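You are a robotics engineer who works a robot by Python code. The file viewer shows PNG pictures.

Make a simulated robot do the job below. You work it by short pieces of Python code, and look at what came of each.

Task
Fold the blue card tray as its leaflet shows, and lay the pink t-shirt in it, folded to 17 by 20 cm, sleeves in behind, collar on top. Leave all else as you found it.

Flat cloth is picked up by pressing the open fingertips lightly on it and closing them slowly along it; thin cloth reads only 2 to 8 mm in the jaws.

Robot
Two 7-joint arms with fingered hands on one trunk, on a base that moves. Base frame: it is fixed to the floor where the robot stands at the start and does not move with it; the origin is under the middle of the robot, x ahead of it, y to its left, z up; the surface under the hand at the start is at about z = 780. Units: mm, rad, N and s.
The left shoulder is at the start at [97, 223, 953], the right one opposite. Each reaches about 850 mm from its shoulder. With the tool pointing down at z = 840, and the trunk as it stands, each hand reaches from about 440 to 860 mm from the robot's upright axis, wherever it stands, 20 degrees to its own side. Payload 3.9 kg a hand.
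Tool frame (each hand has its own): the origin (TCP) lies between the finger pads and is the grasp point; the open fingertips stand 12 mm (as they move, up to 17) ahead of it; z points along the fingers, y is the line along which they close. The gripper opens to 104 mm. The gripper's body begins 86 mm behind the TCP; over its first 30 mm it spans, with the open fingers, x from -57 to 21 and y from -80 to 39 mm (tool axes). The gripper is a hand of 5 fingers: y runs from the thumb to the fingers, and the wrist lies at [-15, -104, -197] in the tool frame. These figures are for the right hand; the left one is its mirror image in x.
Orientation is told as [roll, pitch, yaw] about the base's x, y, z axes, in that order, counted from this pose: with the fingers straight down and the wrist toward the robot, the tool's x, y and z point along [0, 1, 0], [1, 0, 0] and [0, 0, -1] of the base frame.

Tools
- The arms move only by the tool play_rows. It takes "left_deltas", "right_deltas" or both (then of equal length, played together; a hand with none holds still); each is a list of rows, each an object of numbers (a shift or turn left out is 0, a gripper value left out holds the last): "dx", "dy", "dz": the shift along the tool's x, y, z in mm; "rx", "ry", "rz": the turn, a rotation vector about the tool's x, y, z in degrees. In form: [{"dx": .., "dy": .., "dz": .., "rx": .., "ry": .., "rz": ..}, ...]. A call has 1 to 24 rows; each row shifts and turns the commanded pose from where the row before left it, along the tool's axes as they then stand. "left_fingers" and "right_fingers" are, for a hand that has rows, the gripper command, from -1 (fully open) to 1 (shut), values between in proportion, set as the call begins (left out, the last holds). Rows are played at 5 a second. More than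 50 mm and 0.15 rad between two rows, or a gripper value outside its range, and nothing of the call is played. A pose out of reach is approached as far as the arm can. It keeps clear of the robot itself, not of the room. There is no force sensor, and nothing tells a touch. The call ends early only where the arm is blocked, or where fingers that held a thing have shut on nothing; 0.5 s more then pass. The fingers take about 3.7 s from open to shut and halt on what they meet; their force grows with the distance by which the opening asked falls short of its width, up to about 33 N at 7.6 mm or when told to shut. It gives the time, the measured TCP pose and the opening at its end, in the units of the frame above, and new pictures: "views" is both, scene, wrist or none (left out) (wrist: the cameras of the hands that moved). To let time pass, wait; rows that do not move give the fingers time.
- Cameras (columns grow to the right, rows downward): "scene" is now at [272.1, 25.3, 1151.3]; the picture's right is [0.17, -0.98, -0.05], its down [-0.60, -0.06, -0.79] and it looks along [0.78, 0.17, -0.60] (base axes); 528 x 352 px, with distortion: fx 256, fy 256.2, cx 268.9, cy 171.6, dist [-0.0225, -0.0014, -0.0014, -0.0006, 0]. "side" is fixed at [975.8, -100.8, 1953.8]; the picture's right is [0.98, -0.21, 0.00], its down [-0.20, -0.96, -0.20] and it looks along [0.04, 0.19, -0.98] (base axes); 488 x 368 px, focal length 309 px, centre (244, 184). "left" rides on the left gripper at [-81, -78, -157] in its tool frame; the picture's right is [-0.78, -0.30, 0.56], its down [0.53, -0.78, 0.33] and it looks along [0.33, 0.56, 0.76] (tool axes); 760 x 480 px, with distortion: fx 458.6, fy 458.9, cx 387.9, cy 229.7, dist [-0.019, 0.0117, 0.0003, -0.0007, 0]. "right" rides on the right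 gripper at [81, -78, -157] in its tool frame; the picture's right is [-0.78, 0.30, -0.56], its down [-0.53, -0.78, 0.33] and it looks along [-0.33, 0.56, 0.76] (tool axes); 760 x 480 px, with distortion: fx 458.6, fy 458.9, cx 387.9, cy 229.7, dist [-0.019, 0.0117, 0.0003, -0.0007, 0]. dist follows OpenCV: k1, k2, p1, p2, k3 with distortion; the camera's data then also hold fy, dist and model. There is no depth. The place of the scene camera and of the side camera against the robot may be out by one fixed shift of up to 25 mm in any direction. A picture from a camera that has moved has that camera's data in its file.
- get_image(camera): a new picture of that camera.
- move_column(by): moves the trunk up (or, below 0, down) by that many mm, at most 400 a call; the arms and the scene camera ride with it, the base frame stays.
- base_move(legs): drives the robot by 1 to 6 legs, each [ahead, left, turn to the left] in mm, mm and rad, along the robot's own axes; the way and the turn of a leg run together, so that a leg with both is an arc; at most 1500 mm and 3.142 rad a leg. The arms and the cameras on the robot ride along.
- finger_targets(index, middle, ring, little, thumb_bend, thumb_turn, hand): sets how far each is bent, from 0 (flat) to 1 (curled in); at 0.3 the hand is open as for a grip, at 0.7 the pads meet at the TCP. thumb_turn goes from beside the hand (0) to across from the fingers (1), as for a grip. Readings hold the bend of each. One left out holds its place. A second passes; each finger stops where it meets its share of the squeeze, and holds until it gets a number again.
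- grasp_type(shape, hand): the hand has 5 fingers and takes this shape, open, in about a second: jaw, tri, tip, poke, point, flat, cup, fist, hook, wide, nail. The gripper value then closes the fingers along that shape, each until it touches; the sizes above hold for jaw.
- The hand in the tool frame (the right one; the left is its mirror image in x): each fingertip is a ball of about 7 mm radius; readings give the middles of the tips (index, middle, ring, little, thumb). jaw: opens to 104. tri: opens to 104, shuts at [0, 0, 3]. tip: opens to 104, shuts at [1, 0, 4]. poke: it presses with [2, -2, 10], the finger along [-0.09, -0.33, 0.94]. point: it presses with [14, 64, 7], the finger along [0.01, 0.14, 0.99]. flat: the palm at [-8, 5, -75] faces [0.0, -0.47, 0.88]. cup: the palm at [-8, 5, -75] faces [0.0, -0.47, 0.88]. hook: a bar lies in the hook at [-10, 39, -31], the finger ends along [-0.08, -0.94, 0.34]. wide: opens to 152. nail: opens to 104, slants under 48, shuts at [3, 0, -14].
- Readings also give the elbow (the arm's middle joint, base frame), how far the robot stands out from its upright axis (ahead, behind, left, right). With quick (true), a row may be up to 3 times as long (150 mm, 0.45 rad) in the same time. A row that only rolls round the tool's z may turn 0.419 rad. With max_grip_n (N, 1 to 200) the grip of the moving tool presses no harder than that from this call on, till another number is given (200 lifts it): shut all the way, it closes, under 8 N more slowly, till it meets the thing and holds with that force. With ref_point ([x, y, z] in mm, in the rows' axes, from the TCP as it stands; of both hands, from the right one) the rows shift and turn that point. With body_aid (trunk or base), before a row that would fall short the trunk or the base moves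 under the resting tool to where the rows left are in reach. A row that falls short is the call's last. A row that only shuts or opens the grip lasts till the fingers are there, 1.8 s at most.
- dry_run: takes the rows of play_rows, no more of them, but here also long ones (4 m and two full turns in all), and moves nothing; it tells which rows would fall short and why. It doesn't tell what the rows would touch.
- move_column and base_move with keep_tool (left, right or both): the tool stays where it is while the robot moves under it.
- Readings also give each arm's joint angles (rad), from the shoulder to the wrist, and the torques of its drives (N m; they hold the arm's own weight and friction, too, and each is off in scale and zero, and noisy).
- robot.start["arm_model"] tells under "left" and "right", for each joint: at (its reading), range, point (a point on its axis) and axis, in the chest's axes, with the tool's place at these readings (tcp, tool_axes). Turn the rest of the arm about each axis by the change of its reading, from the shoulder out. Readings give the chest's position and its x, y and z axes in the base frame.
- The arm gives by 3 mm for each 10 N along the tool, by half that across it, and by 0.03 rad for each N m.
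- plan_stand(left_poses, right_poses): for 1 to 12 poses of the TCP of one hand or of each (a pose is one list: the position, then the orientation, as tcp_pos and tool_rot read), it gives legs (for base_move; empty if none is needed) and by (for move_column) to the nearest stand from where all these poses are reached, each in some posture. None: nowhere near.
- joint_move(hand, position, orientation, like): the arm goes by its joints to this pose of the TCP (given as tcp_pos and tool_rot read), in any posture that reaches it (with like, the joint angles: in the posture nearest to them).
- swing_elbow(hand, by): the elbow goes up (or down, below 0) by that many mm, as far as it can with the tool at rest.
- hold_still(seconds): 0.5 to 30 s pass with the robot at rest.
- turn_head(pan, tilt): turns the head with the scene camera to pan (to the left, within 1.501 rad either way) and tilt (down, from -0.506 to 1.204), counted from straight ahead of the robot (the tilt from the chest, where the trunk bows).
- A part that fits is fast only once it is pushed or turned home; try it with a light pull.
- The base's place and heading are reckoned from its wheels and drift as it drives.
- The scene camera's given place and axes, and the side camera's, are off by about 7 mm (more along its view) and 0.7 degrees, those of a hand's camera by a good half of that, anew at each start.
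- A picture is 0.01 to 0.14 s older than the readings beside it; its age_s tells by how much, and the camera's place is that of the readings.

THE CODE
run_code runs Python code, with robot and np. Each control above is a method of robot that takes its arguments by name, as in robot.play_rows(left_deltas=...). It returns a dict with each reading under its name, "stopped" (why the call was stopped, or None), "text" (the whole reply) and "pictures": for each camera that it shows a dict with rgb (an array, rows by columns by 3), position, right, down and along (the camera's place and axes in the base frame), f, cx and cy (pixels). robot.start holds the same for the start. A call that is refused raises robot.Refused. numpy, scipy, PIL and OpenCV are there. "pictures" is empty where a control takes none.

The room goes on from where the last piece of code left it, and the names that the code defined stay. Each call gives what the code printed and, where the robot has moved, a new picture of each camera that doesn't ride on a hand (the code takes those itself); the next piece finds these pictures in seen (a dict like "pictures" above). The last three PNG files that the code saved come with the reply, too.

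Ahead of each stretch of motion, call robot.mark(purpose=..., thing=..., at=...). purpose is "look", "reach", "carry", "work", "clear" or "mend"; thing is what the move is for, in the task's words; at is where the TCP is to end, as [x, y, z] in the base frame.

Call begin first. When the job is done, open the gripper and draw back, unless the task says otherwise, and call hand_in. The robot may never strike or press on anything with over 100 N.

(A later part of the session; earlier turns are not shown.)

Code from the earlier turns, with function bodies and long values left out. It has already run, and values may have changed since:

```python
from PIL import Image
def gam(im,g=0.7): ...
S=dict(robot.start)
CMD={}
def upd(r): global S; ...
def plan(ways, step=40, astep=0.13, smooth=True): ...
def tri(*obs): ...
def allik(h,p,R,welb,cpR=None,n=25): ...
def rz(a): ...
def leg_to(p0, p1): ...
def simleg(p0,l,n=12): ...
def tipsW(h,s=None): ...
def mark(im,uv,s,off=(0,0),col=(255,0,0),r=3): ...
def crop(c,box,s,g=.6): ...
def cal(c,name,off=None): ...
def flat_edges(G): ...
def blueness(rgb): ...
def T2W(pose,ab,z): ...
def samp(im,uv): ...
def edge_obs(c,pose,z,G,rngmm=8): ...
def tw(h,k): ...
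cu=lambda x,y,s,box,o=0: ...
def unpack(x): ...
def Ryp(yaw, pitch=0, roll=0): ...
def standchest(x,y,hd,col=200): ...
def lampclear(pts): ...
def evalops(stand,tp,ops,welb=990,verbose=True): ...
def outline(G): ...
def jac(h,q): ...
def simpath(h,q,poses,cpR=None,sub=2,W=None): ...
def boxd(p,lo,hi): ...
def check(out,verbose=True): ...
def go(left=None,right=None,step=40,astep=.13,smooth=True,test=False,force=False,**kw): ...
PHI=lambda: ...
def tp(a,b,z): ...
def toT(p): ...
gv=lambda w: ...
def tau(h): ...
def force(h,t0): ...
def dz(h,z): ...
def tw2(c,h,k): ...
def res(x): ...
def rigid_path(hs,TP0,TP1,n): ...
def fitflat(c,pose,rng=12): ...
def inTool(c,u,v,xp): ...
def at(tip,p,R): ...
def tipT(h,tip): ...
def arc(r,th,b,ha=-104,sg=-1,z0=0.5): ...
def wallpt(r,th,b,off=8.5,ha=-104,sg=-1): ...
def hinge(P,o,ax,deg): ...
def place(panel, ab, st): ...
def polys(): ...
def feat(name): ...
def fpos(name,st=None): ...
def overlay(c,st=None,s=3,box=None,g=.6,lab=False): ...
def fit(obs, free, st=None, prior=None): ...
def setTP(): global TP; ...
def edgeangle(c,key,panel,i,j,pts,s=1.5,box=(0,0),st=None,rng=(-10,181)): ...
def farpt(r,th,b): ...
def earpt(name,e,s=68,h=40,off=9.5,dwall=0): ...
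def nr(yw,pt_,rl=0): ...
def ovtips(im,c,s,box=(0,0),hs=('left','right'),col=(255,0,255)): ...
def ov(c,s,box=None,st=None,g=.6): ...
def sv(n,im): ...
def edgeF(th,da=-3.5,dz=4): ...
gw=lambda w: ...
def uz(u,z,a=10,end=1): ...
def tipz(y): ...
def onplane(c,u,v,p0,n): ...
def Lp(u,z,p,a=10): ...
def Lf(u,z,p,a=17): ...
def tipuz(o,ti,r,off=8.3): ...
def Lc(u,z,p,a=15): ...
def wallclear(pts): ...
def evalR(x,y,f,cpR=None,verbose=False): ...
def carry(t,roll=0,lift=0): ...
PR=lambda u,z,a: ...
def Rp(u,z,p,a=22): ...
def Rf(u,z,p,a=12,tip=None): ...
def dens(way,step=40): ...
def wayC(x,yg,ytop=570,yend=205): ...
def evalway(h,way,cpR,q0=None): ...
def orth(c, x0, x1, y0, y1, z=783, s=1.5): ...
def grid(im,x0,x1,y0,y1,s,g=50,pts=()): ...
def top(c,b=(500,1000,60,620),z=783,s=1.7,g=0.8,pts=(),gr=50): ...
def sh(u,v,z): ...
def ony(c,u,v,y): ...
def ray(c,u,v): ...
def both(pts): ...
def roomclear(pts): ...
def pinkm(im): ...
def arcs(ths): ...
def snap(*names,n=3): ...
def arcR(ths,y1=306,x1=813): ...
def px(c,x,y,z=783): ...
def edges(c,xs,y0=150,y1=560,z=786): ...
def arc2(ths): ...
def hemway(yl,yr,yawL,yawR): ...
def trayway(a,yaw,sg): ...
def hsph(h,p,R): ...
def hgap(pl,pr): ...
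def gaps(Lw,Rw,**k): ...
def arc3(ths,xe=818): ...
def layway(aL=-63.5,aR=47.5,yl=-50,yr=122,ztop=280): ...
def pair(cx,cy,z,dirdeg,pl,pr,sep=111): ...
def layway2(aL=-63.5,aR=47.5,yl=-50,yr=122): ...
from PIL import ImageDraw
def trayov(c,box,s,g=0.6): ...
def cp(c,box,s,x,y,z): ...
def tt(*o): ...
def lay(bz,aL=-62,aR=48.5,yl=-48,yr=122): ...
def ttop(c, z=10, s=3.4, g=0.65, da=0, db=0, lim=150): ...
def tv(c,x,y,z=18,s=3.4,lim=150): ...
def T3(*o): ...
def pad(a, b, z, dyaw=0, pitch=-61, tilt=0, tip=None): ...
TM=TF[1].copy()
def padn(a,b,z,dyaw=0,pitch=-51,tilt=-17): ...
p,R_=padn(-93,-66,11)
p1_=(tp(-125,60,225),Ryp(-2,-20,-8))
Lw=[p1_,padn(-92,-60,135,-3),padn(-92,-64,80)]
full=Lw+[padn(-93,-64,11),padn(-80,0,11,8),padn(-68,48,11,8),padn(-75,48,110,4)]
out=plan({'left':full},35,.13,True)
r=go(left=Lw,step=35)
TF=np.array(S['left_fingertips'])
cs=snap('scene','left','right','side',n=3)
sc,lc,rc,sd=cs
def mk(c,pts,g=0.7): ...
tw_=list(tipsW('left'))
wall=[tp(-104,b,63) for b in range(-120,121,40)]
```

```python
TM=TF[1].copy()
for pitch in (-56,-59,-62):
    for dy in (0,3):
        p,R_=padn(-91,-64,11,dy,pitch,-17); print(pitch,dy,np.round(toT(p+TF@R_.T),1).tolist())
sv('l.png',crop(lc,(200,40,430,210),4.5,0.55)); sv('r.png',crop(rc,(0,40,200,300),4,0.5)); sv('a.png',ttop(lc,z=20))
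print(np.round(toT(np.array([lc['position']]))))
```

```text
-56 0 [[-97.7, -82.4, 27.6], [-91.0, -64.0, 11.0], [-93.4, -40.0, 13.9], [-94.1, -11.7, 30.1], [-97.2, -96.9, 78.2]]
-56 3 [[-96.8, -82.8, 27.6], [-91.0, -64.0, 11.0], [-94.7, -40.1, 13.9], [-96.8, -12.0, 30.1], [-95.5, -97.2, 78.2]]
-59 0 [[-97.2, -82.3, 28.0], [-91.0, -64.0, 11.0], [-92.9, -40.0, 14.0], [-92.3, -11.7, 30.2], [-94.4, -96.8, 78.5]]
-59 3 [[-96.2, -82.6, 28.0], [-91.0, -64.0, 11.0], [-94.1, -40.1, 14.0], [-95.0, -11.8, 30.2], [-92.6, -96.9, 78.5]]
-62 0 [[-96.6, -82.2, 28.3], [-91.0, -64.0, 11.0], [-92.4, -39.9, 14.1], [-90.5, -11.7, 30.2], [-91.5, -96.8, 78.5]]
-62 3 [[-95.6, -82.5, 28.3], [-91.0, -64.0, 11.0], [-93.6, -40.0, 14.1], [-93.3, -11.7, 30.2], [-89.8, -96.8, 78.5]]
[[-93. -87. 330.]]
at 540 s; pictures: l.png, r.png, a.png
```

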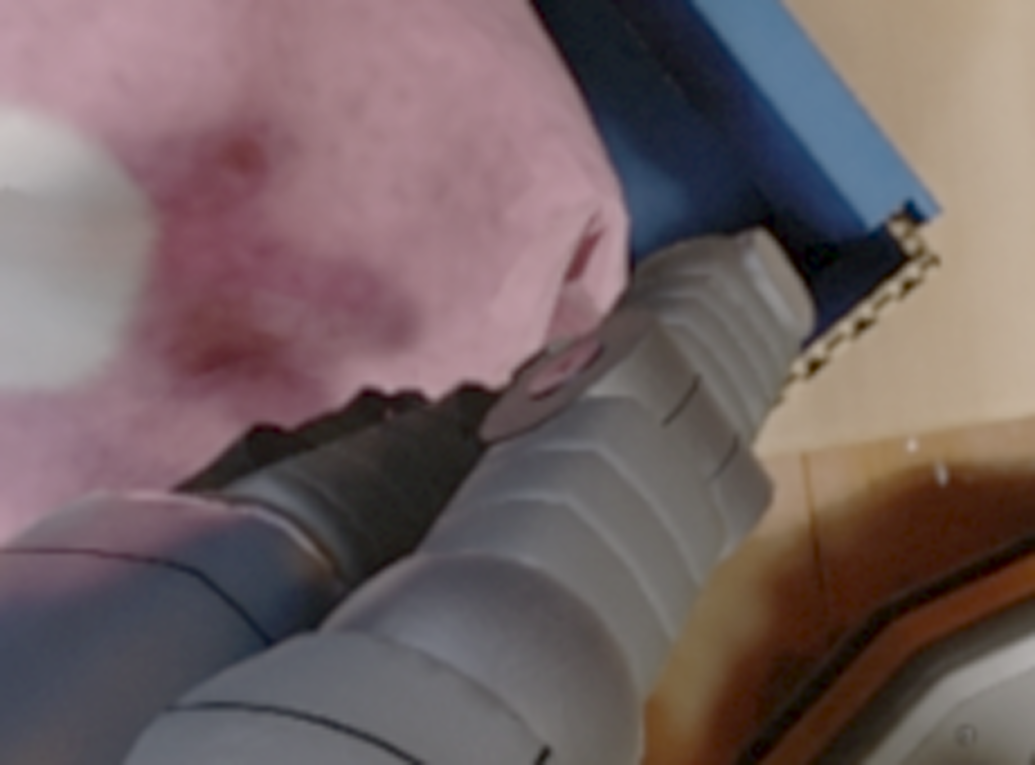

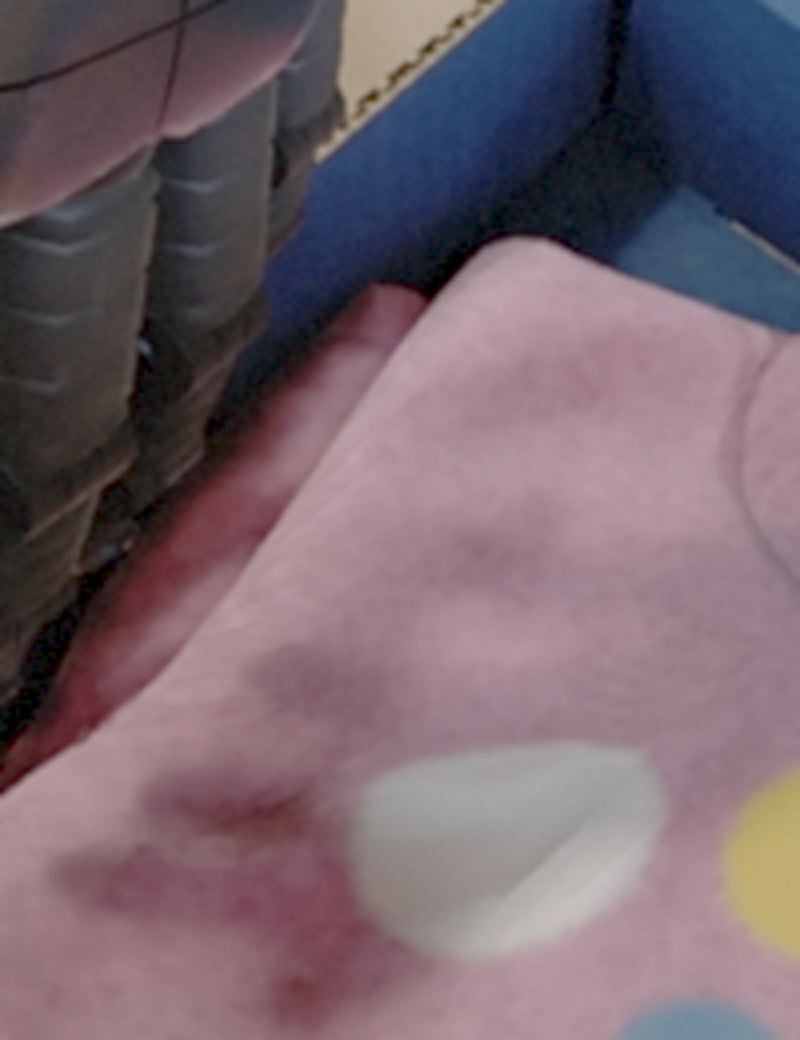

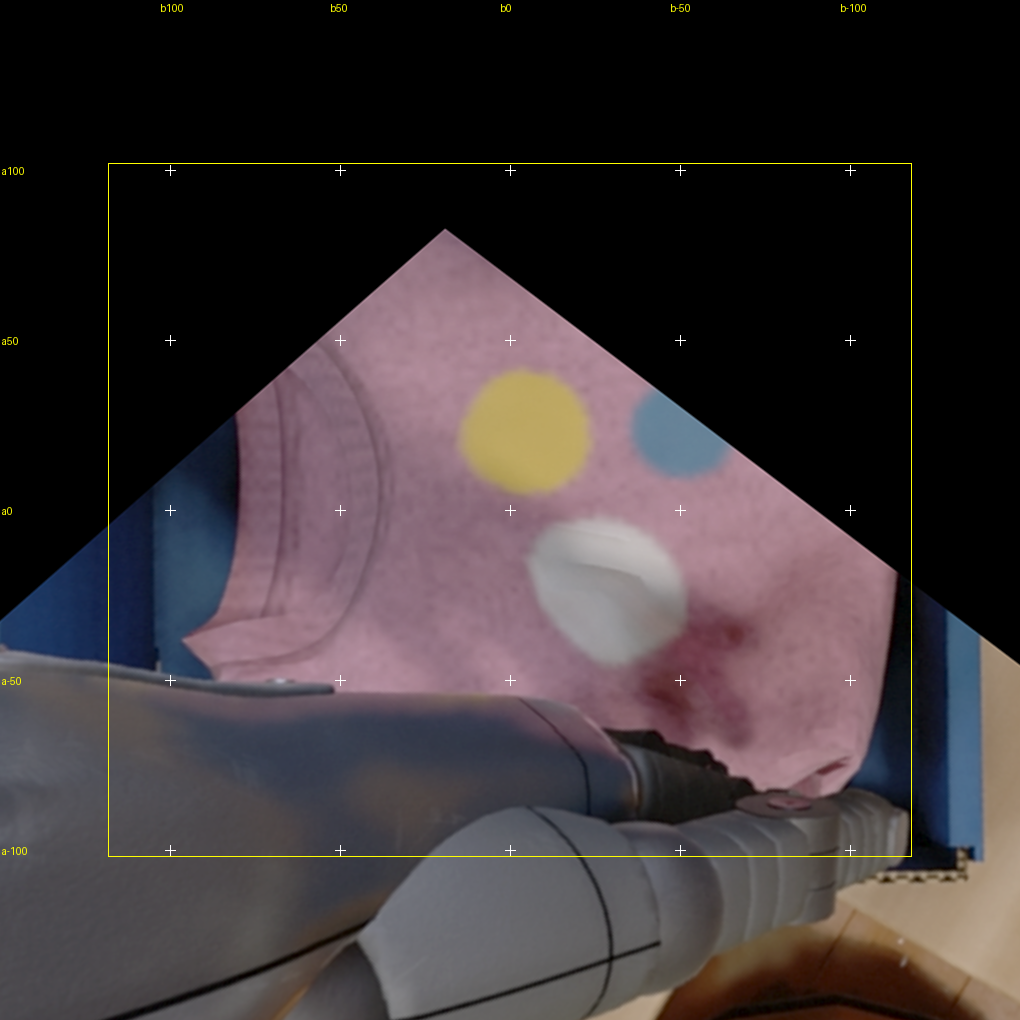

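```python
Lw=[padn(-89.5,-70,68,3,-57),padn(-90.5,-72,35,3,-57),padn(-90.8,-72,12,3,-57)]
for w in Lw: print(np.round(toT(w[0]+TF@w[1].T),1).tolist())
r=go(left=Lw,step=[8,12,9],test=True); print(r['text'][:30])
if 'every row' in r['text']:
    robot.mark(purpose='reach',thing='pink t-shirt',at=[float(v) for v in Lw[-1][0]])
    r=go(left=Lw,step=[8,12,9]); print(r['stopped'],S['left_bend'])
    print(np.round(toT(tipsW('left')),1).tolist())
    cs=snap('scene','left','right',n=3); sc,lc,rc=cs
    tw_=list(tipsW('left'))
    sv('l.png',mk(lc,tw_+wall)); sv('r.png',crop(rc,(0,40,260,340),3.5,0.5)); sv('s.png',trayov(sc,(225,80,385,230),6.5))
```

```text
[[-95.1, -88.7, 84.8], [-89.5, -70.0, 68.0], [-93.0, -46.1, 71.0], [-94.7, -17.9, 87.1], [-93.0, -103.1, 135.3]]
[[-96.1, -90.7, 51.8], [-90.5, -72.0, 35.0], [-94.0, -48.1, 38.0], [-95.7, -19.9, 54.1], [-94.0, -105.1, 102.3]]
[[-96.4, -90.7, 28.8], [-90.8, -72.0, 12.0], [-94.3, -48.1, 15.0], [-96.0, -19.9, 31.1], [-94.3, -105.1, 79.3]]
 check left 8 rows; least clearance tray 147 | limit j2 0.22 | err 0 | elbow z 1101..1136 end [ 787.  178. 1101.]
dry: every row is in reach
left fingertips at the last pose, as now bent (base frame): [[1115.0, 52.0, 810.0], [1109.0, 71.0, 792.0], [1093.0, 89.0, 795.0], [1075.0, 111.0, 812.0], [1125.0, 43.0, 861.0]]
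every row is in reach
left fin
 check left 8 rows; least clearance tray 147 | limit j2 0.22 | err 0 | elbow z 1101..1136 end [ 787.  178. 1101.]
left tcp [1042.    35.8  870.8] rpy [-29.1  53.2  13.1] err [-0.4  0.2 -0. ] 0.2deg w 0.0 elbow [782.0, 178.0, 1092.0] q [1.43, -0.18, -1.63, 1.06, 1.86, -1.51, 0.69]
None [0.0, 0.0, 0.01, 0.0, 0.7, 0.0]
[[-94.6, -89.5, 28.1], [-91.4, -71.9, 11.7], [-94.4, -47.5, 15.1], [-95.9, -19.0, 31.3], [-94.5, -104.5, 79.4]]
at 546 s; pictures: scene, side, l.png, r.png, s.png
```

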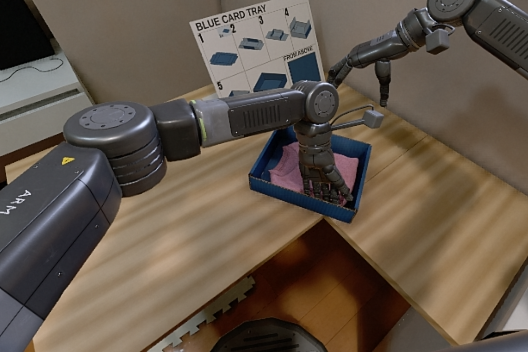

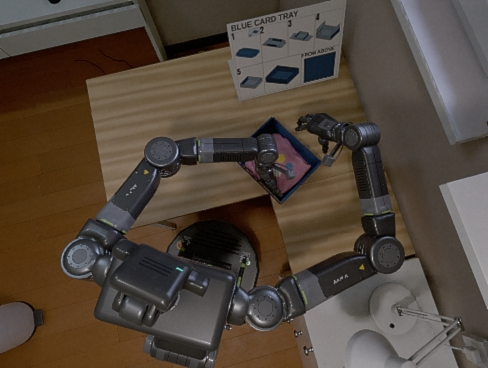

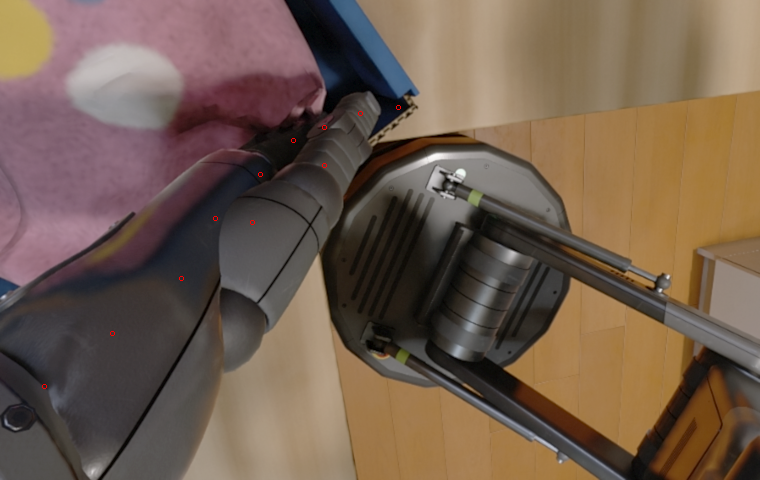

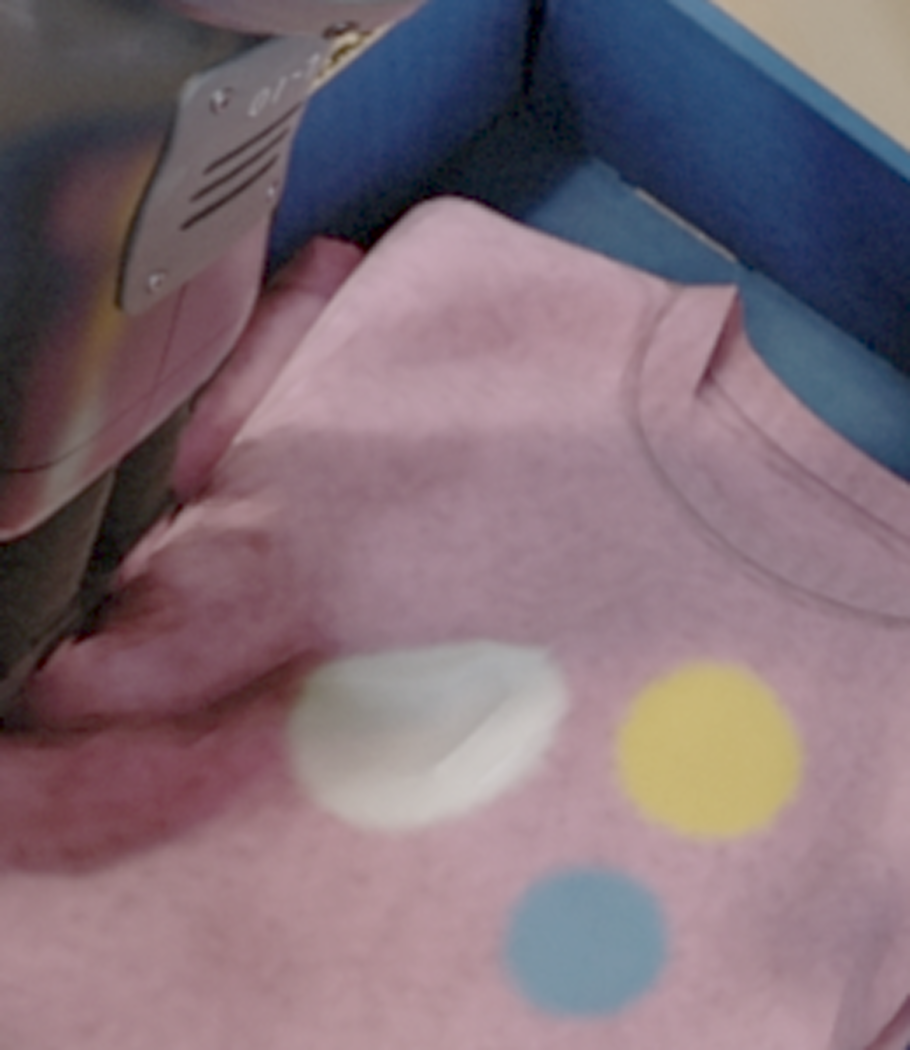

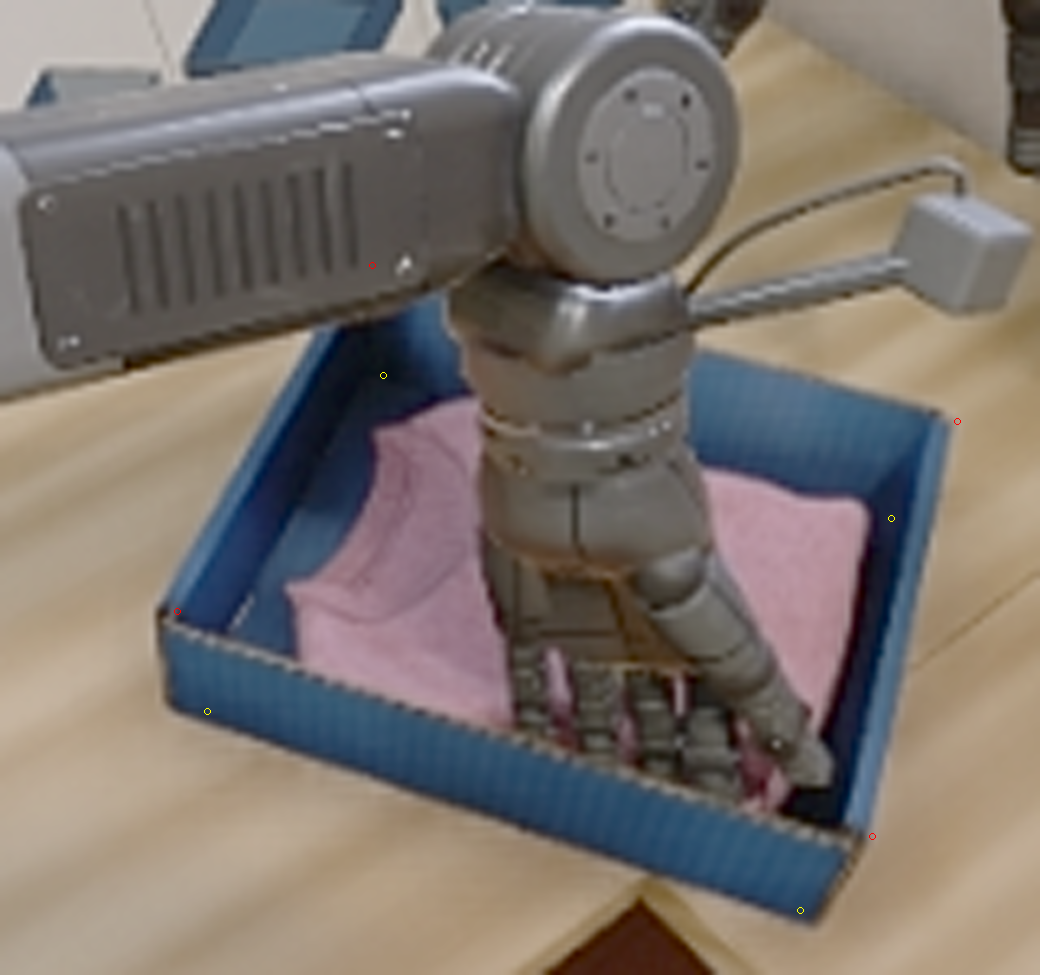

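```python
cs=snap('scene','left','right','side',n=4); sc,lc,rc,sd=cs
sv('l.png',crop(lc,(150,30,400,200),4.2,0.5)); sv('r.png',crop(rc,(0,130,160,330),5,0.45)); sv('a.png',ttop(lc,z=20))
for p in tipsW('left'): print(np.round(px(lc,*p)),np.round(px(rc,*p)))
LC0,RC0=lc,rc
```

```text
[324. 127.] [-67. 266.]
[293. 141.] [-30. 252.]
[260. 175.] [ -4. 216.]
[215. 218.] [ 26. 172.]
[360. 113.] [-122.  263.]
at 550 s; pictures: l.png, r.png, a.png
```

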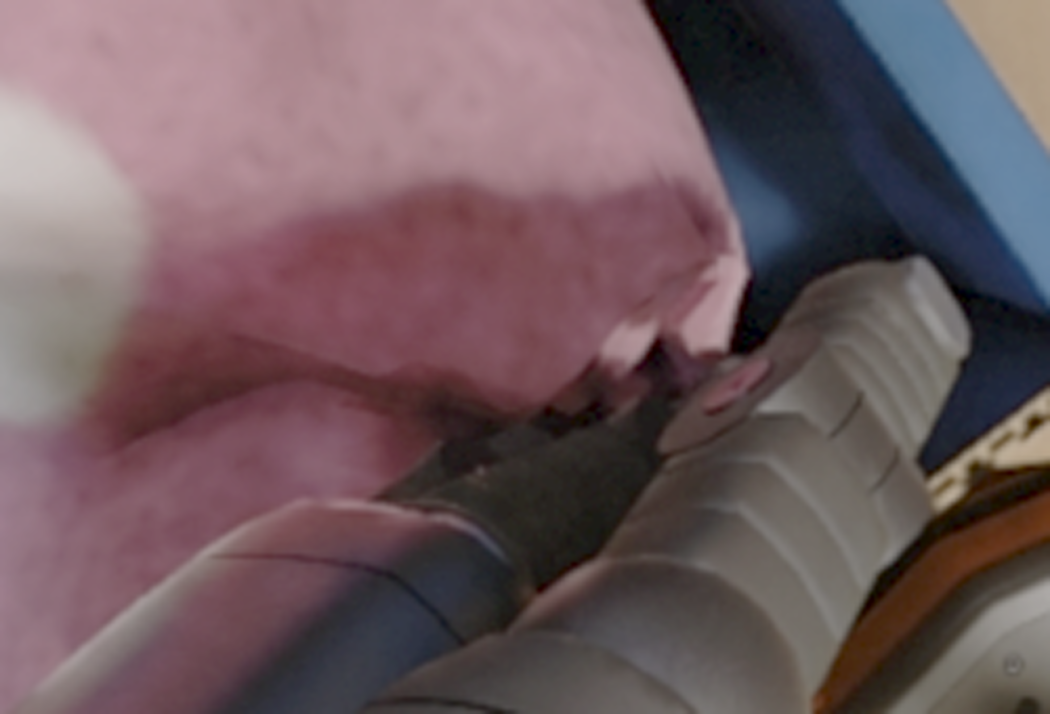

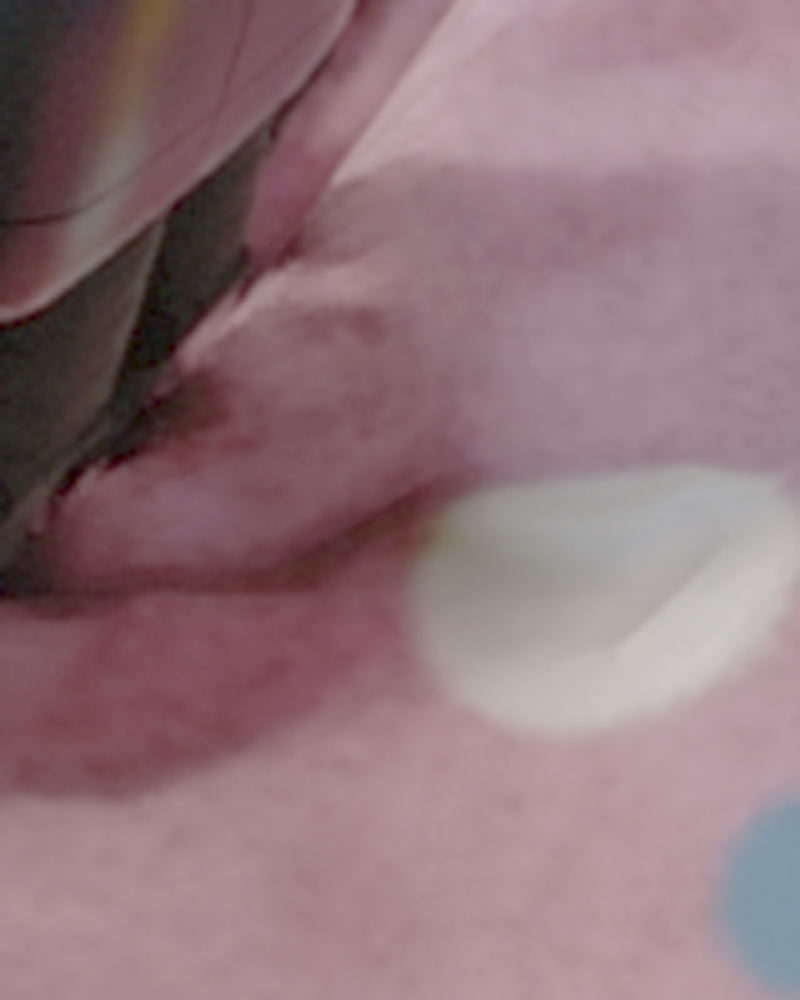

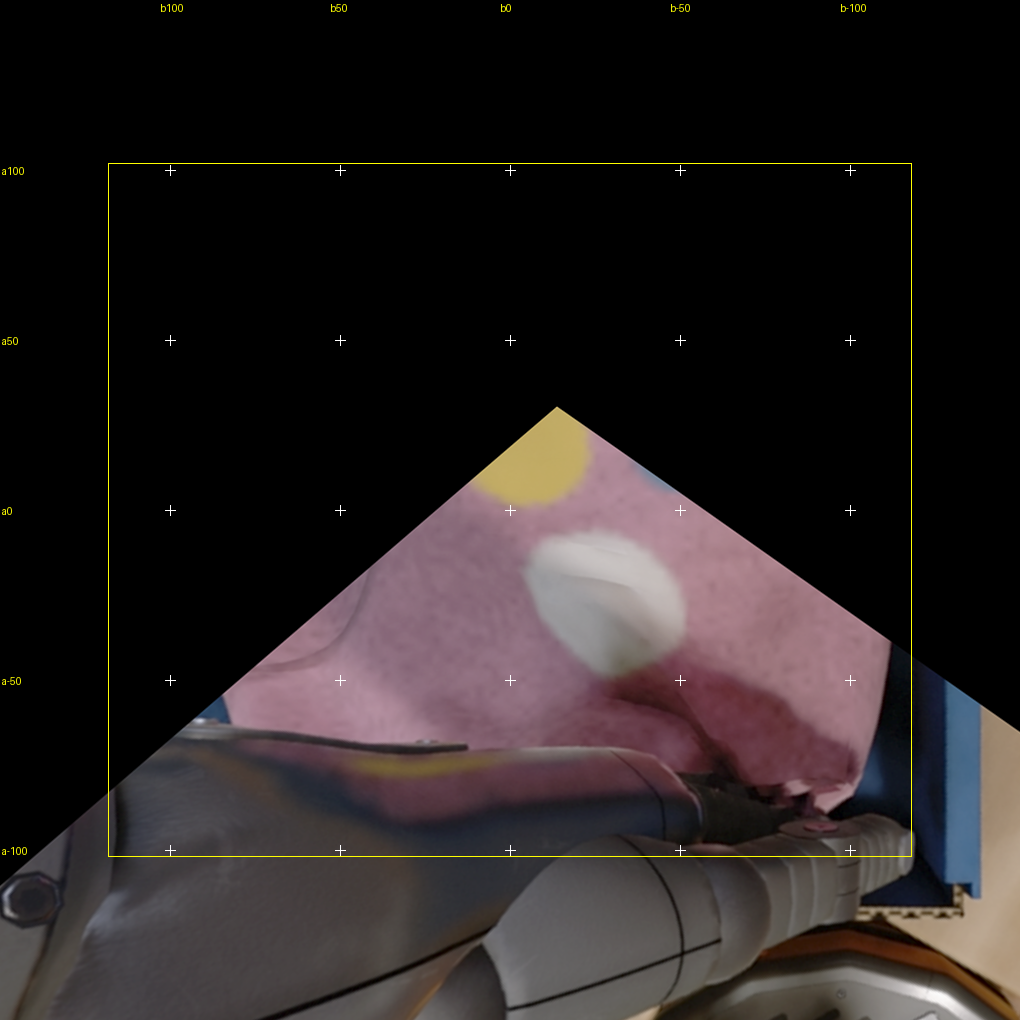

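```python
TF=np.array(S['left_fingertips']); TM=TF[1].copy()
Lw=[padn(-91.5,-72,32,3,-57),padn(-91.5,-66,56,3,-57),padn(-91.5,-15,62,2,-57,-20),padn(-92,28,52,1,-57,-22),padn(-92.5,32,34,1,-57,-22)]
for w in Lw: print(np.round(toT(w[0]+TF@w[1].T),1).tolist())
st=[8,12,25,22,10]
r=go(left=Lw,step=st,test=True); print(r['text'][:30])
if 'every row' in r['text']:
    robot.mark(purpose='reach',thing='pink t-shirt',at=[float(v) for v in padn(-92.5,32,12,1,-57,-22)[0]])
    r=go(left=Lw,step=st); print(r['stopped'],S['left_bend'])
    print(np.round(toT(tipsW('left')),1).tolist())
    cs=snap('scene','left','right',n=3); sc,lc,rc=cs
    tw_=list(tipsW('left'))
    sv('l.png',mk(lc,tw_+wall)); sv('r.png',np.array(Image.fromarray(mk(rc,tw_+wall,0.5)[0:330,0:300]).resize((900,990),Image.BICUBIC))); sv('a.png',ttop(lc,z=20))
```

```text
[[-94.6, -89.5, 48.4], [-91.5, -72.0, 32.0], [-94.4, -47.6, 35.4], [-95.8, -19.0, 51.5], [-94.5, -104.5, 99.7]]
[[-94.6, -83.5, 72.4], [-91.5, -66.0, 56.0], [-94.4, -41.6, 59.4], [-95.8, -13.0, 75.5], [-94.5, -98.5, 123.7]]
[[-95.0, -31.6, 79.3], [-91.5, -15.0, 62.0], [-94.0, 9.6, 64.1], [-94.9, 39.0, 78.7], [-95.2, -43.9, 131.3]]
[[-95.8, 12.1, 69.9], [-92.0, 28.0, 52.0], [-94.1, 52.7, 53.2], [-94.5, 82.6, 66.8], [-96.2, 1.6, 122.2]]
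[[-96.3, 16.1, 51.9], [-92.5, 32.0, 34.0], [-94.6, 56.7, 35.2], [-95.0, 86.6, 48.8], [-96.7, 5.6, 104.2]]
 check left 14 rows; least clearance tray 153 | limit j2 0.22 | err 0 | elbow z 1095..1115 end [ 718.  220. 1097.]
dry: every row is in reach
left fingertips at the last pose, as now bent (base frame): [[1054.0, 140.0, 834.0], [1049.0, 157.0, 814.0], [1035.0, 176.0, 816.0], [1017.0, 200.0, 830.0], [1062.0, 133.0, 886.0]]
every row is in reach
left fin
 check left 14 rows; least clearance tray 153 | limit j2 0.22 | err 0 | elbow z 1095..1115 end [ 718.  220. 1097.]
left tcp [977.4 130.4 891.5] rpy [-36.1  51.3   5.5] err [-0.5  1.  -0.3] 0.4deg w 0.0 elbow [715.0, 222.0, 1096.0] q [1.44, 0.06, -1.56, 1.12, 1.9, -1.61, 0.47]
None [0.01, 0.0, 0.01, 0.0, 0.7, 0.0]
[[-97.5, 17.3, 52.2], [-92.4, 33.6, 33.5], [-94.5, 58.3, 34.9], [-94.9, 88.1, 48.6], [-96.5, 6.8, 103.6]]
at 557 s; pictures: scene, side, l.png, r.png, a.png
```

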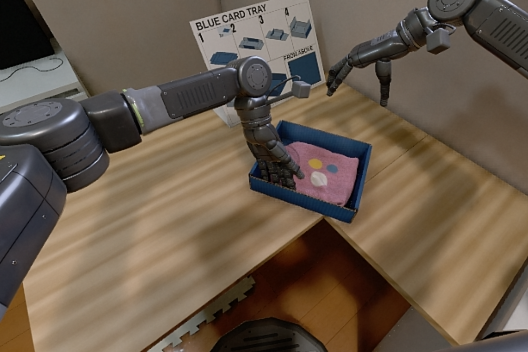

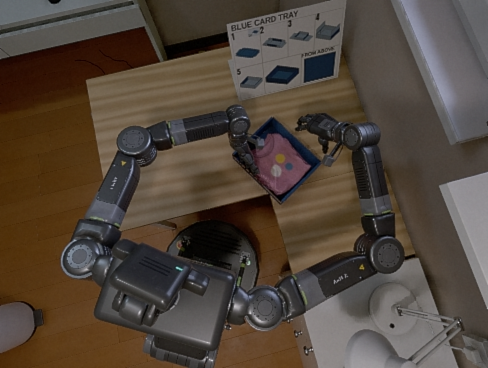

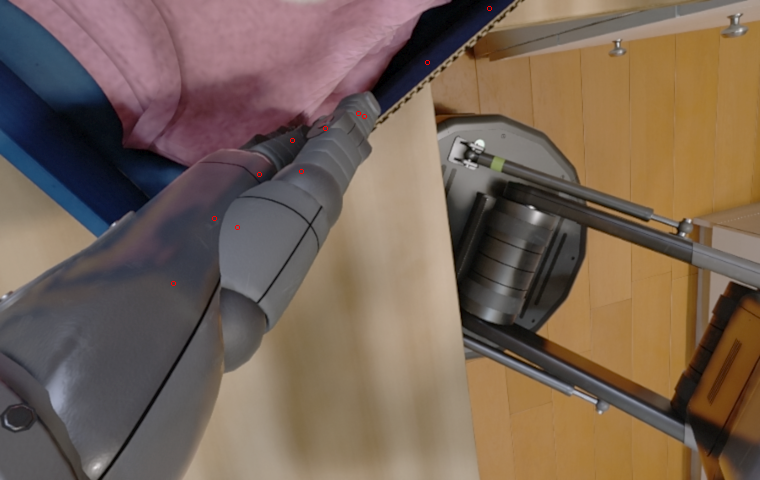

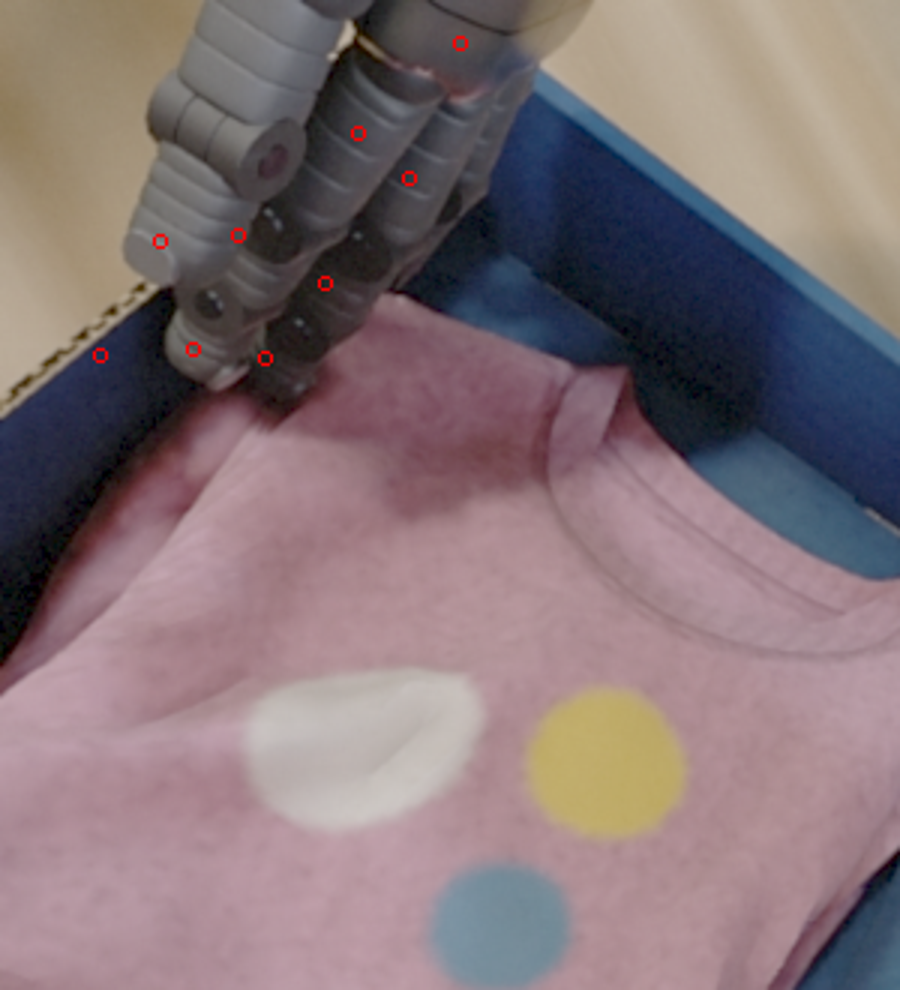

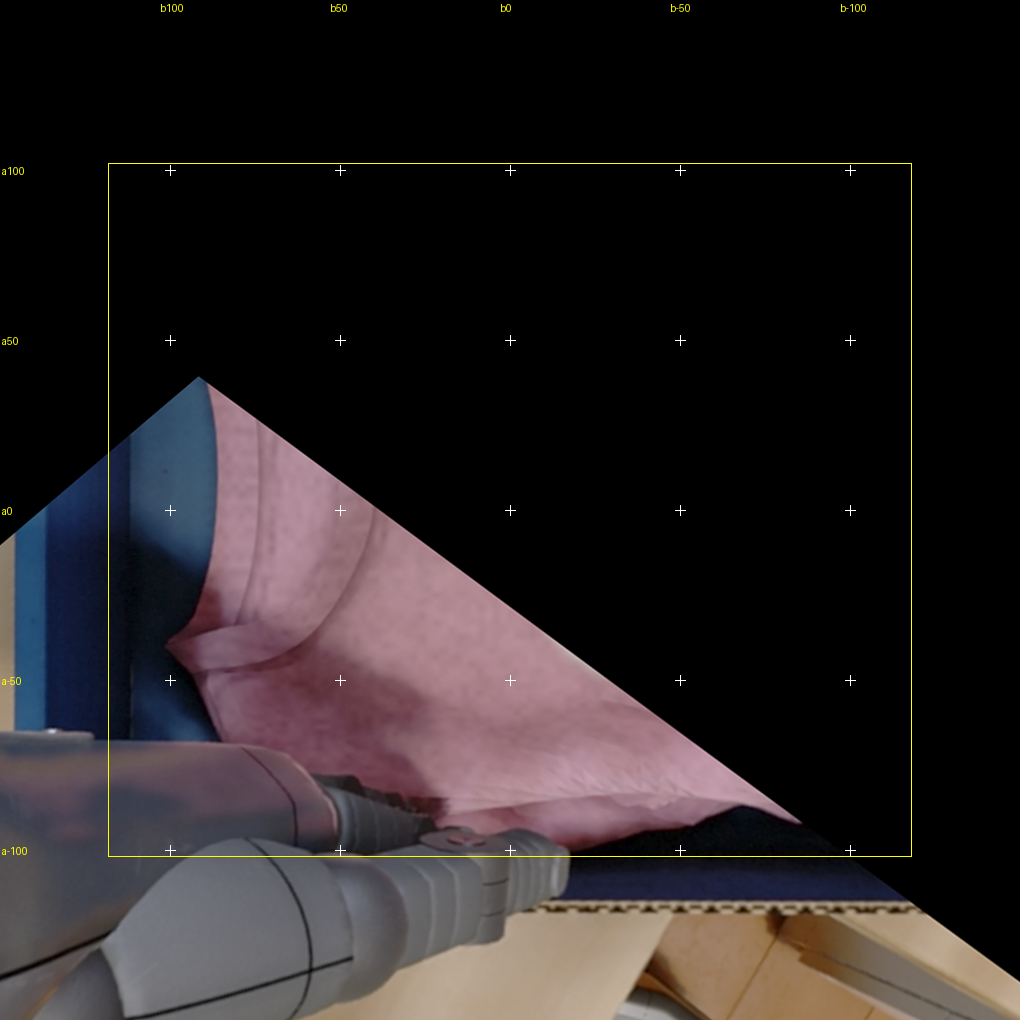

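```python
Lw=[padn(-95,30,29,0,-62,-22),padn(-95.5,30,12.5,0,-62,-22),padn(-85,30,12.5,0,-59,-22),padn(-65,29,12.5,-3,-54,-22)]
for w in Lw: print(np.round(toT(w[0]+TF@w[1].T),1).tolist())
st=[5,6,6,6]
r=go(left=Lw,step=st,test=True); print(r['text'][:30])
if 'every row' in r['text']:
    robot.mark(purpose='work',thing='pink t-shirt',at=[float(v) for v in Lw[-1][0]])
    r=go(left=Lw,step=st); print(r['stopped'],S['left_bend'])
    print(np.round(toT(tipsW('left')),1).tolist())
    cs=snap('scene','left','right',n=3); sc,lc,rc=cs
    tw_=list(tipsW('left'))
    sv('b.png',ttop(rc,z=15)); sv('r.png',np.array(Image.fromarray(mk(rc,tw_+wall,0.5)[0:330,0:300]).resize((900,990),Image.BICUBIC))); sv('a.png',ttop(lc,z=20))
```

```text
[[-98.1, 14.3, 47.1], [-95.0, 30.0, 29.0], [-95.7, 54.8, 30.3], [-93.6, 84.6, 43.8], [-94.8, 3.8, 99.4]]
[[-98.6, 14.3, 30.6], [-95.5, 30.0, 12.5], [-96.2, 54.8, 13.8], [-94.1, 84.6, 27.3], [-95.3, 3.8, 82.9]]
[[-88.7, 14.2, 30.5], [-85.0, 30.0, 12.5], [-86.3, 54.8, 13.8], [-85.4, 84.6, 27.3], [-87.7, 3.7, 82.9]]
[[-70.4, 13.3, 30.2], [-65.0, 29.0, 12.5], [-65.9, 53.8, 13.6], [-65.5, 83.7, 27.2], [-73.9, 3.0, 82.5]]
 check left 10 rows; least clearance tray 136 | limit j6 0.29 | err 0 | elbow z 1086..1095 end [ 743.  206. 1088.]
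dry: every row is in reach
left fingertips at the last pose, as now bent (base frame): [[1077.0, 153.0, 812.0], [1073.0, 169.0, 793.0], [1060.0, 190.0, 794.0], [1043.0, 214.0, 809.0], [1082.0, 144.0, 864.0]]
every row is in reach
left fin
 check left 10 rows; least clearance tray 136 | limit j6 0.29 | err 0 | elbow z 1086..1095 end [ 743.  206. 1088.]
left tcp [998.  144.5 867.1] rpy [-34.2  48.7   4.1] err [0.  0.4 0.5] 0.2deg w 0.0 elbow [740.0, 207.0, 1087.0] q [1.41, -0.02, -1.56, 0.94, 1.85, -1.6, 0.32]
None [0.01, 0.0, 0.01, 0.0, 0.7, 0.0]
[[-71.5, 13.8, 31.4], [-63.9, 30.3, 12.9], [-65.6, 54.5, 14.1], [-65.3, 84.3, 27.8], [-73.6, 3.5, 82.8]]
at 563 s; pictures: scene, side, b.png, r.png, a.png
```

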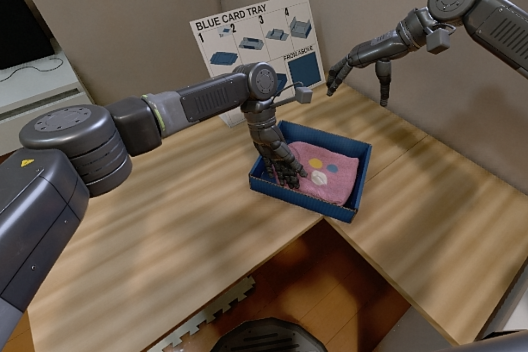

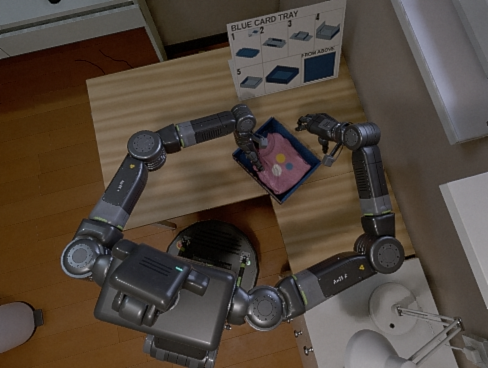

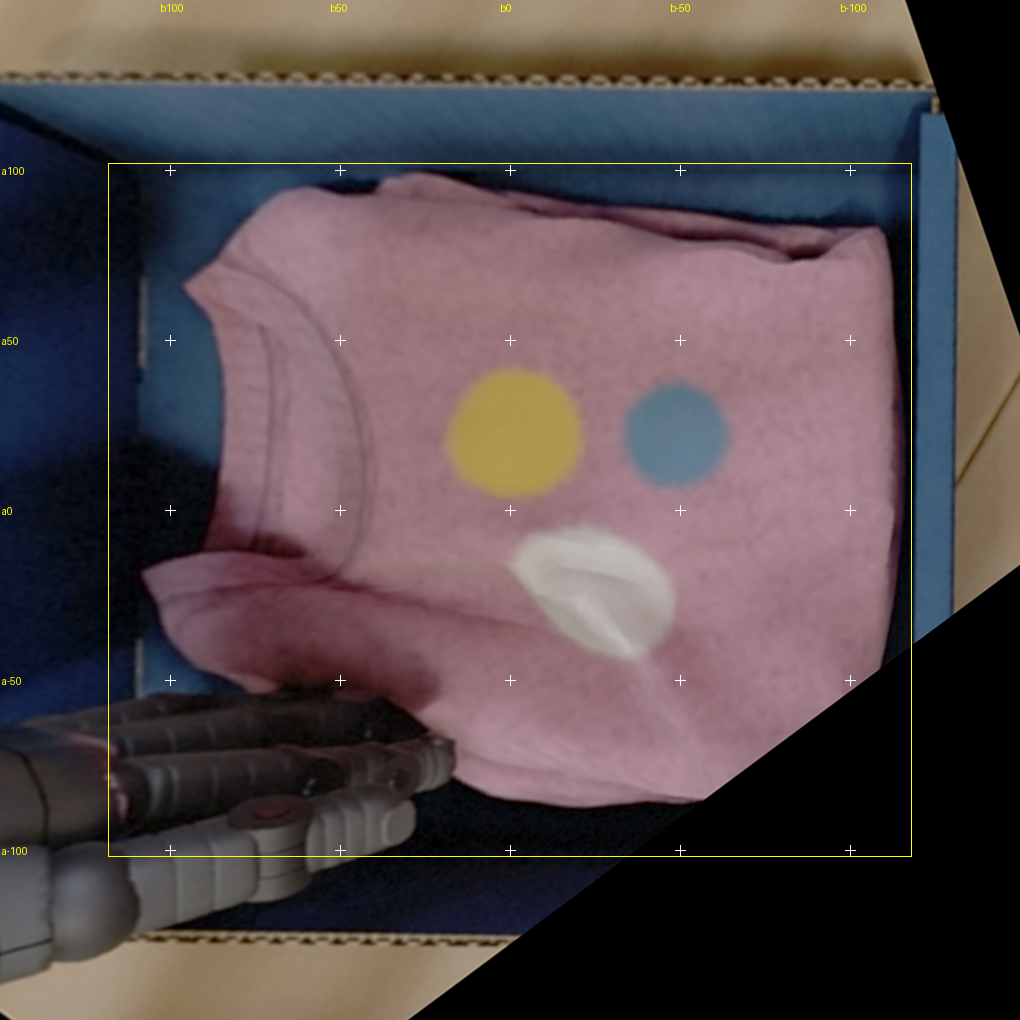

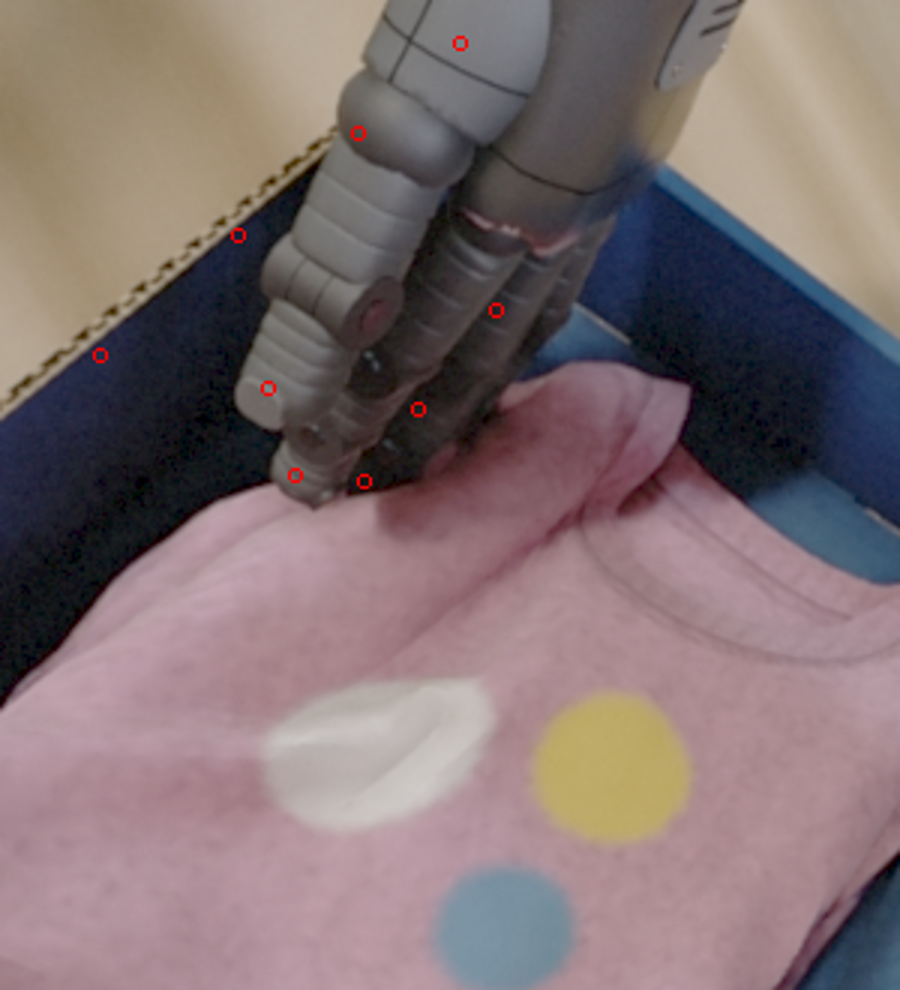

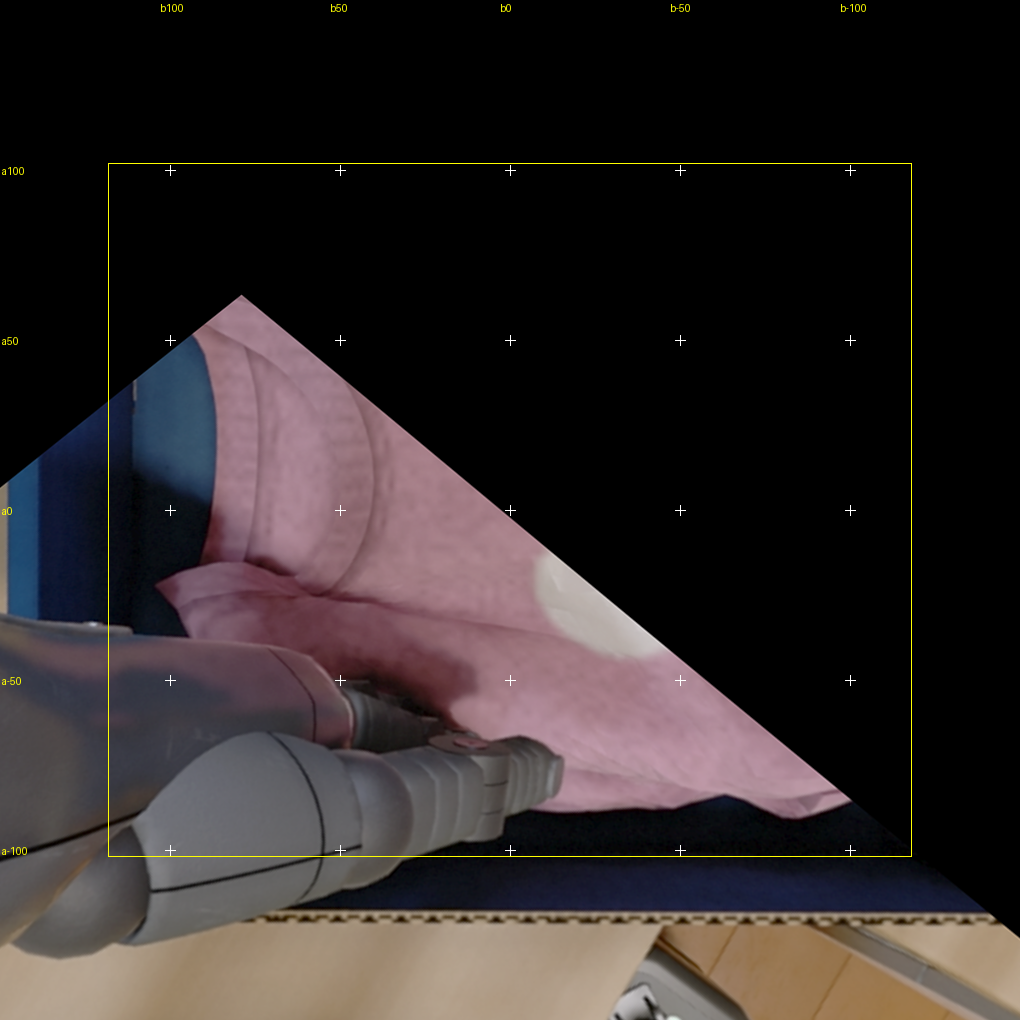

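```python
Lw=[padn(-69,29,18,-3,-54,-22),padn(-80,29,34,-2,-56,-22),padn(-88,29,65,0,-57,-22),padn(-100,40,125,-4,-55,-22)]
st=[5,8,14,22]
r=go(left=Lw,step=st,test=True); print(r['text'][:30])
if 'every row' in r['text']:
    robot.mark(purpose='clear',thing='pink t-shirt',at=[float(v) for v in Lw[-1][0]])
    r=go(left=Lw,step=st); print(r['stopped'])
    cs=snap('scene','left','right',n=3); sc,lc,rc=cs
    sv('b.png',ttop(rc,z=15)); sv('r.png',crop(rc,(0,0,400,480),2.2,0.6)); sv('a.png',ttop(lc,z=15))
```

```text
check left 11 rows; least clearance tray 143 | limit j6 0.27 | err 0 | elbow z 1087..1140 end [ 706.  231. 1140.]
dry: every row is in reach
left fingertips at the last pose, as now bent (base frame): [[1041.0, 142.0, 925.0], [1038.0, 159.0, 905.0], [1025.0, 179.0, 907.0], [1009.0, 204.0, 921.0], [1047.0, 133.0, 977.0]]
every row is in reach
left fin
 check left 11 rows; least clearance tray 143 | limit j6 0.27 | err 0 | elbow z 1087..1140 end [ 706.  231. 1140.]
left tcp [963.1 136.3 979.8] rpy [-35.3  49.6   2. ] err [-0.2  0.3 -0.6] 0.3deg w 0.0 elbow [703.0, 233.0, 1143.0] q [1.58, 0.11, -1.48, 1.21, 1.98, -1.73, 0.49]
None
at 570 s; pictures: scene, side, b.png, r.png, a.png
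```

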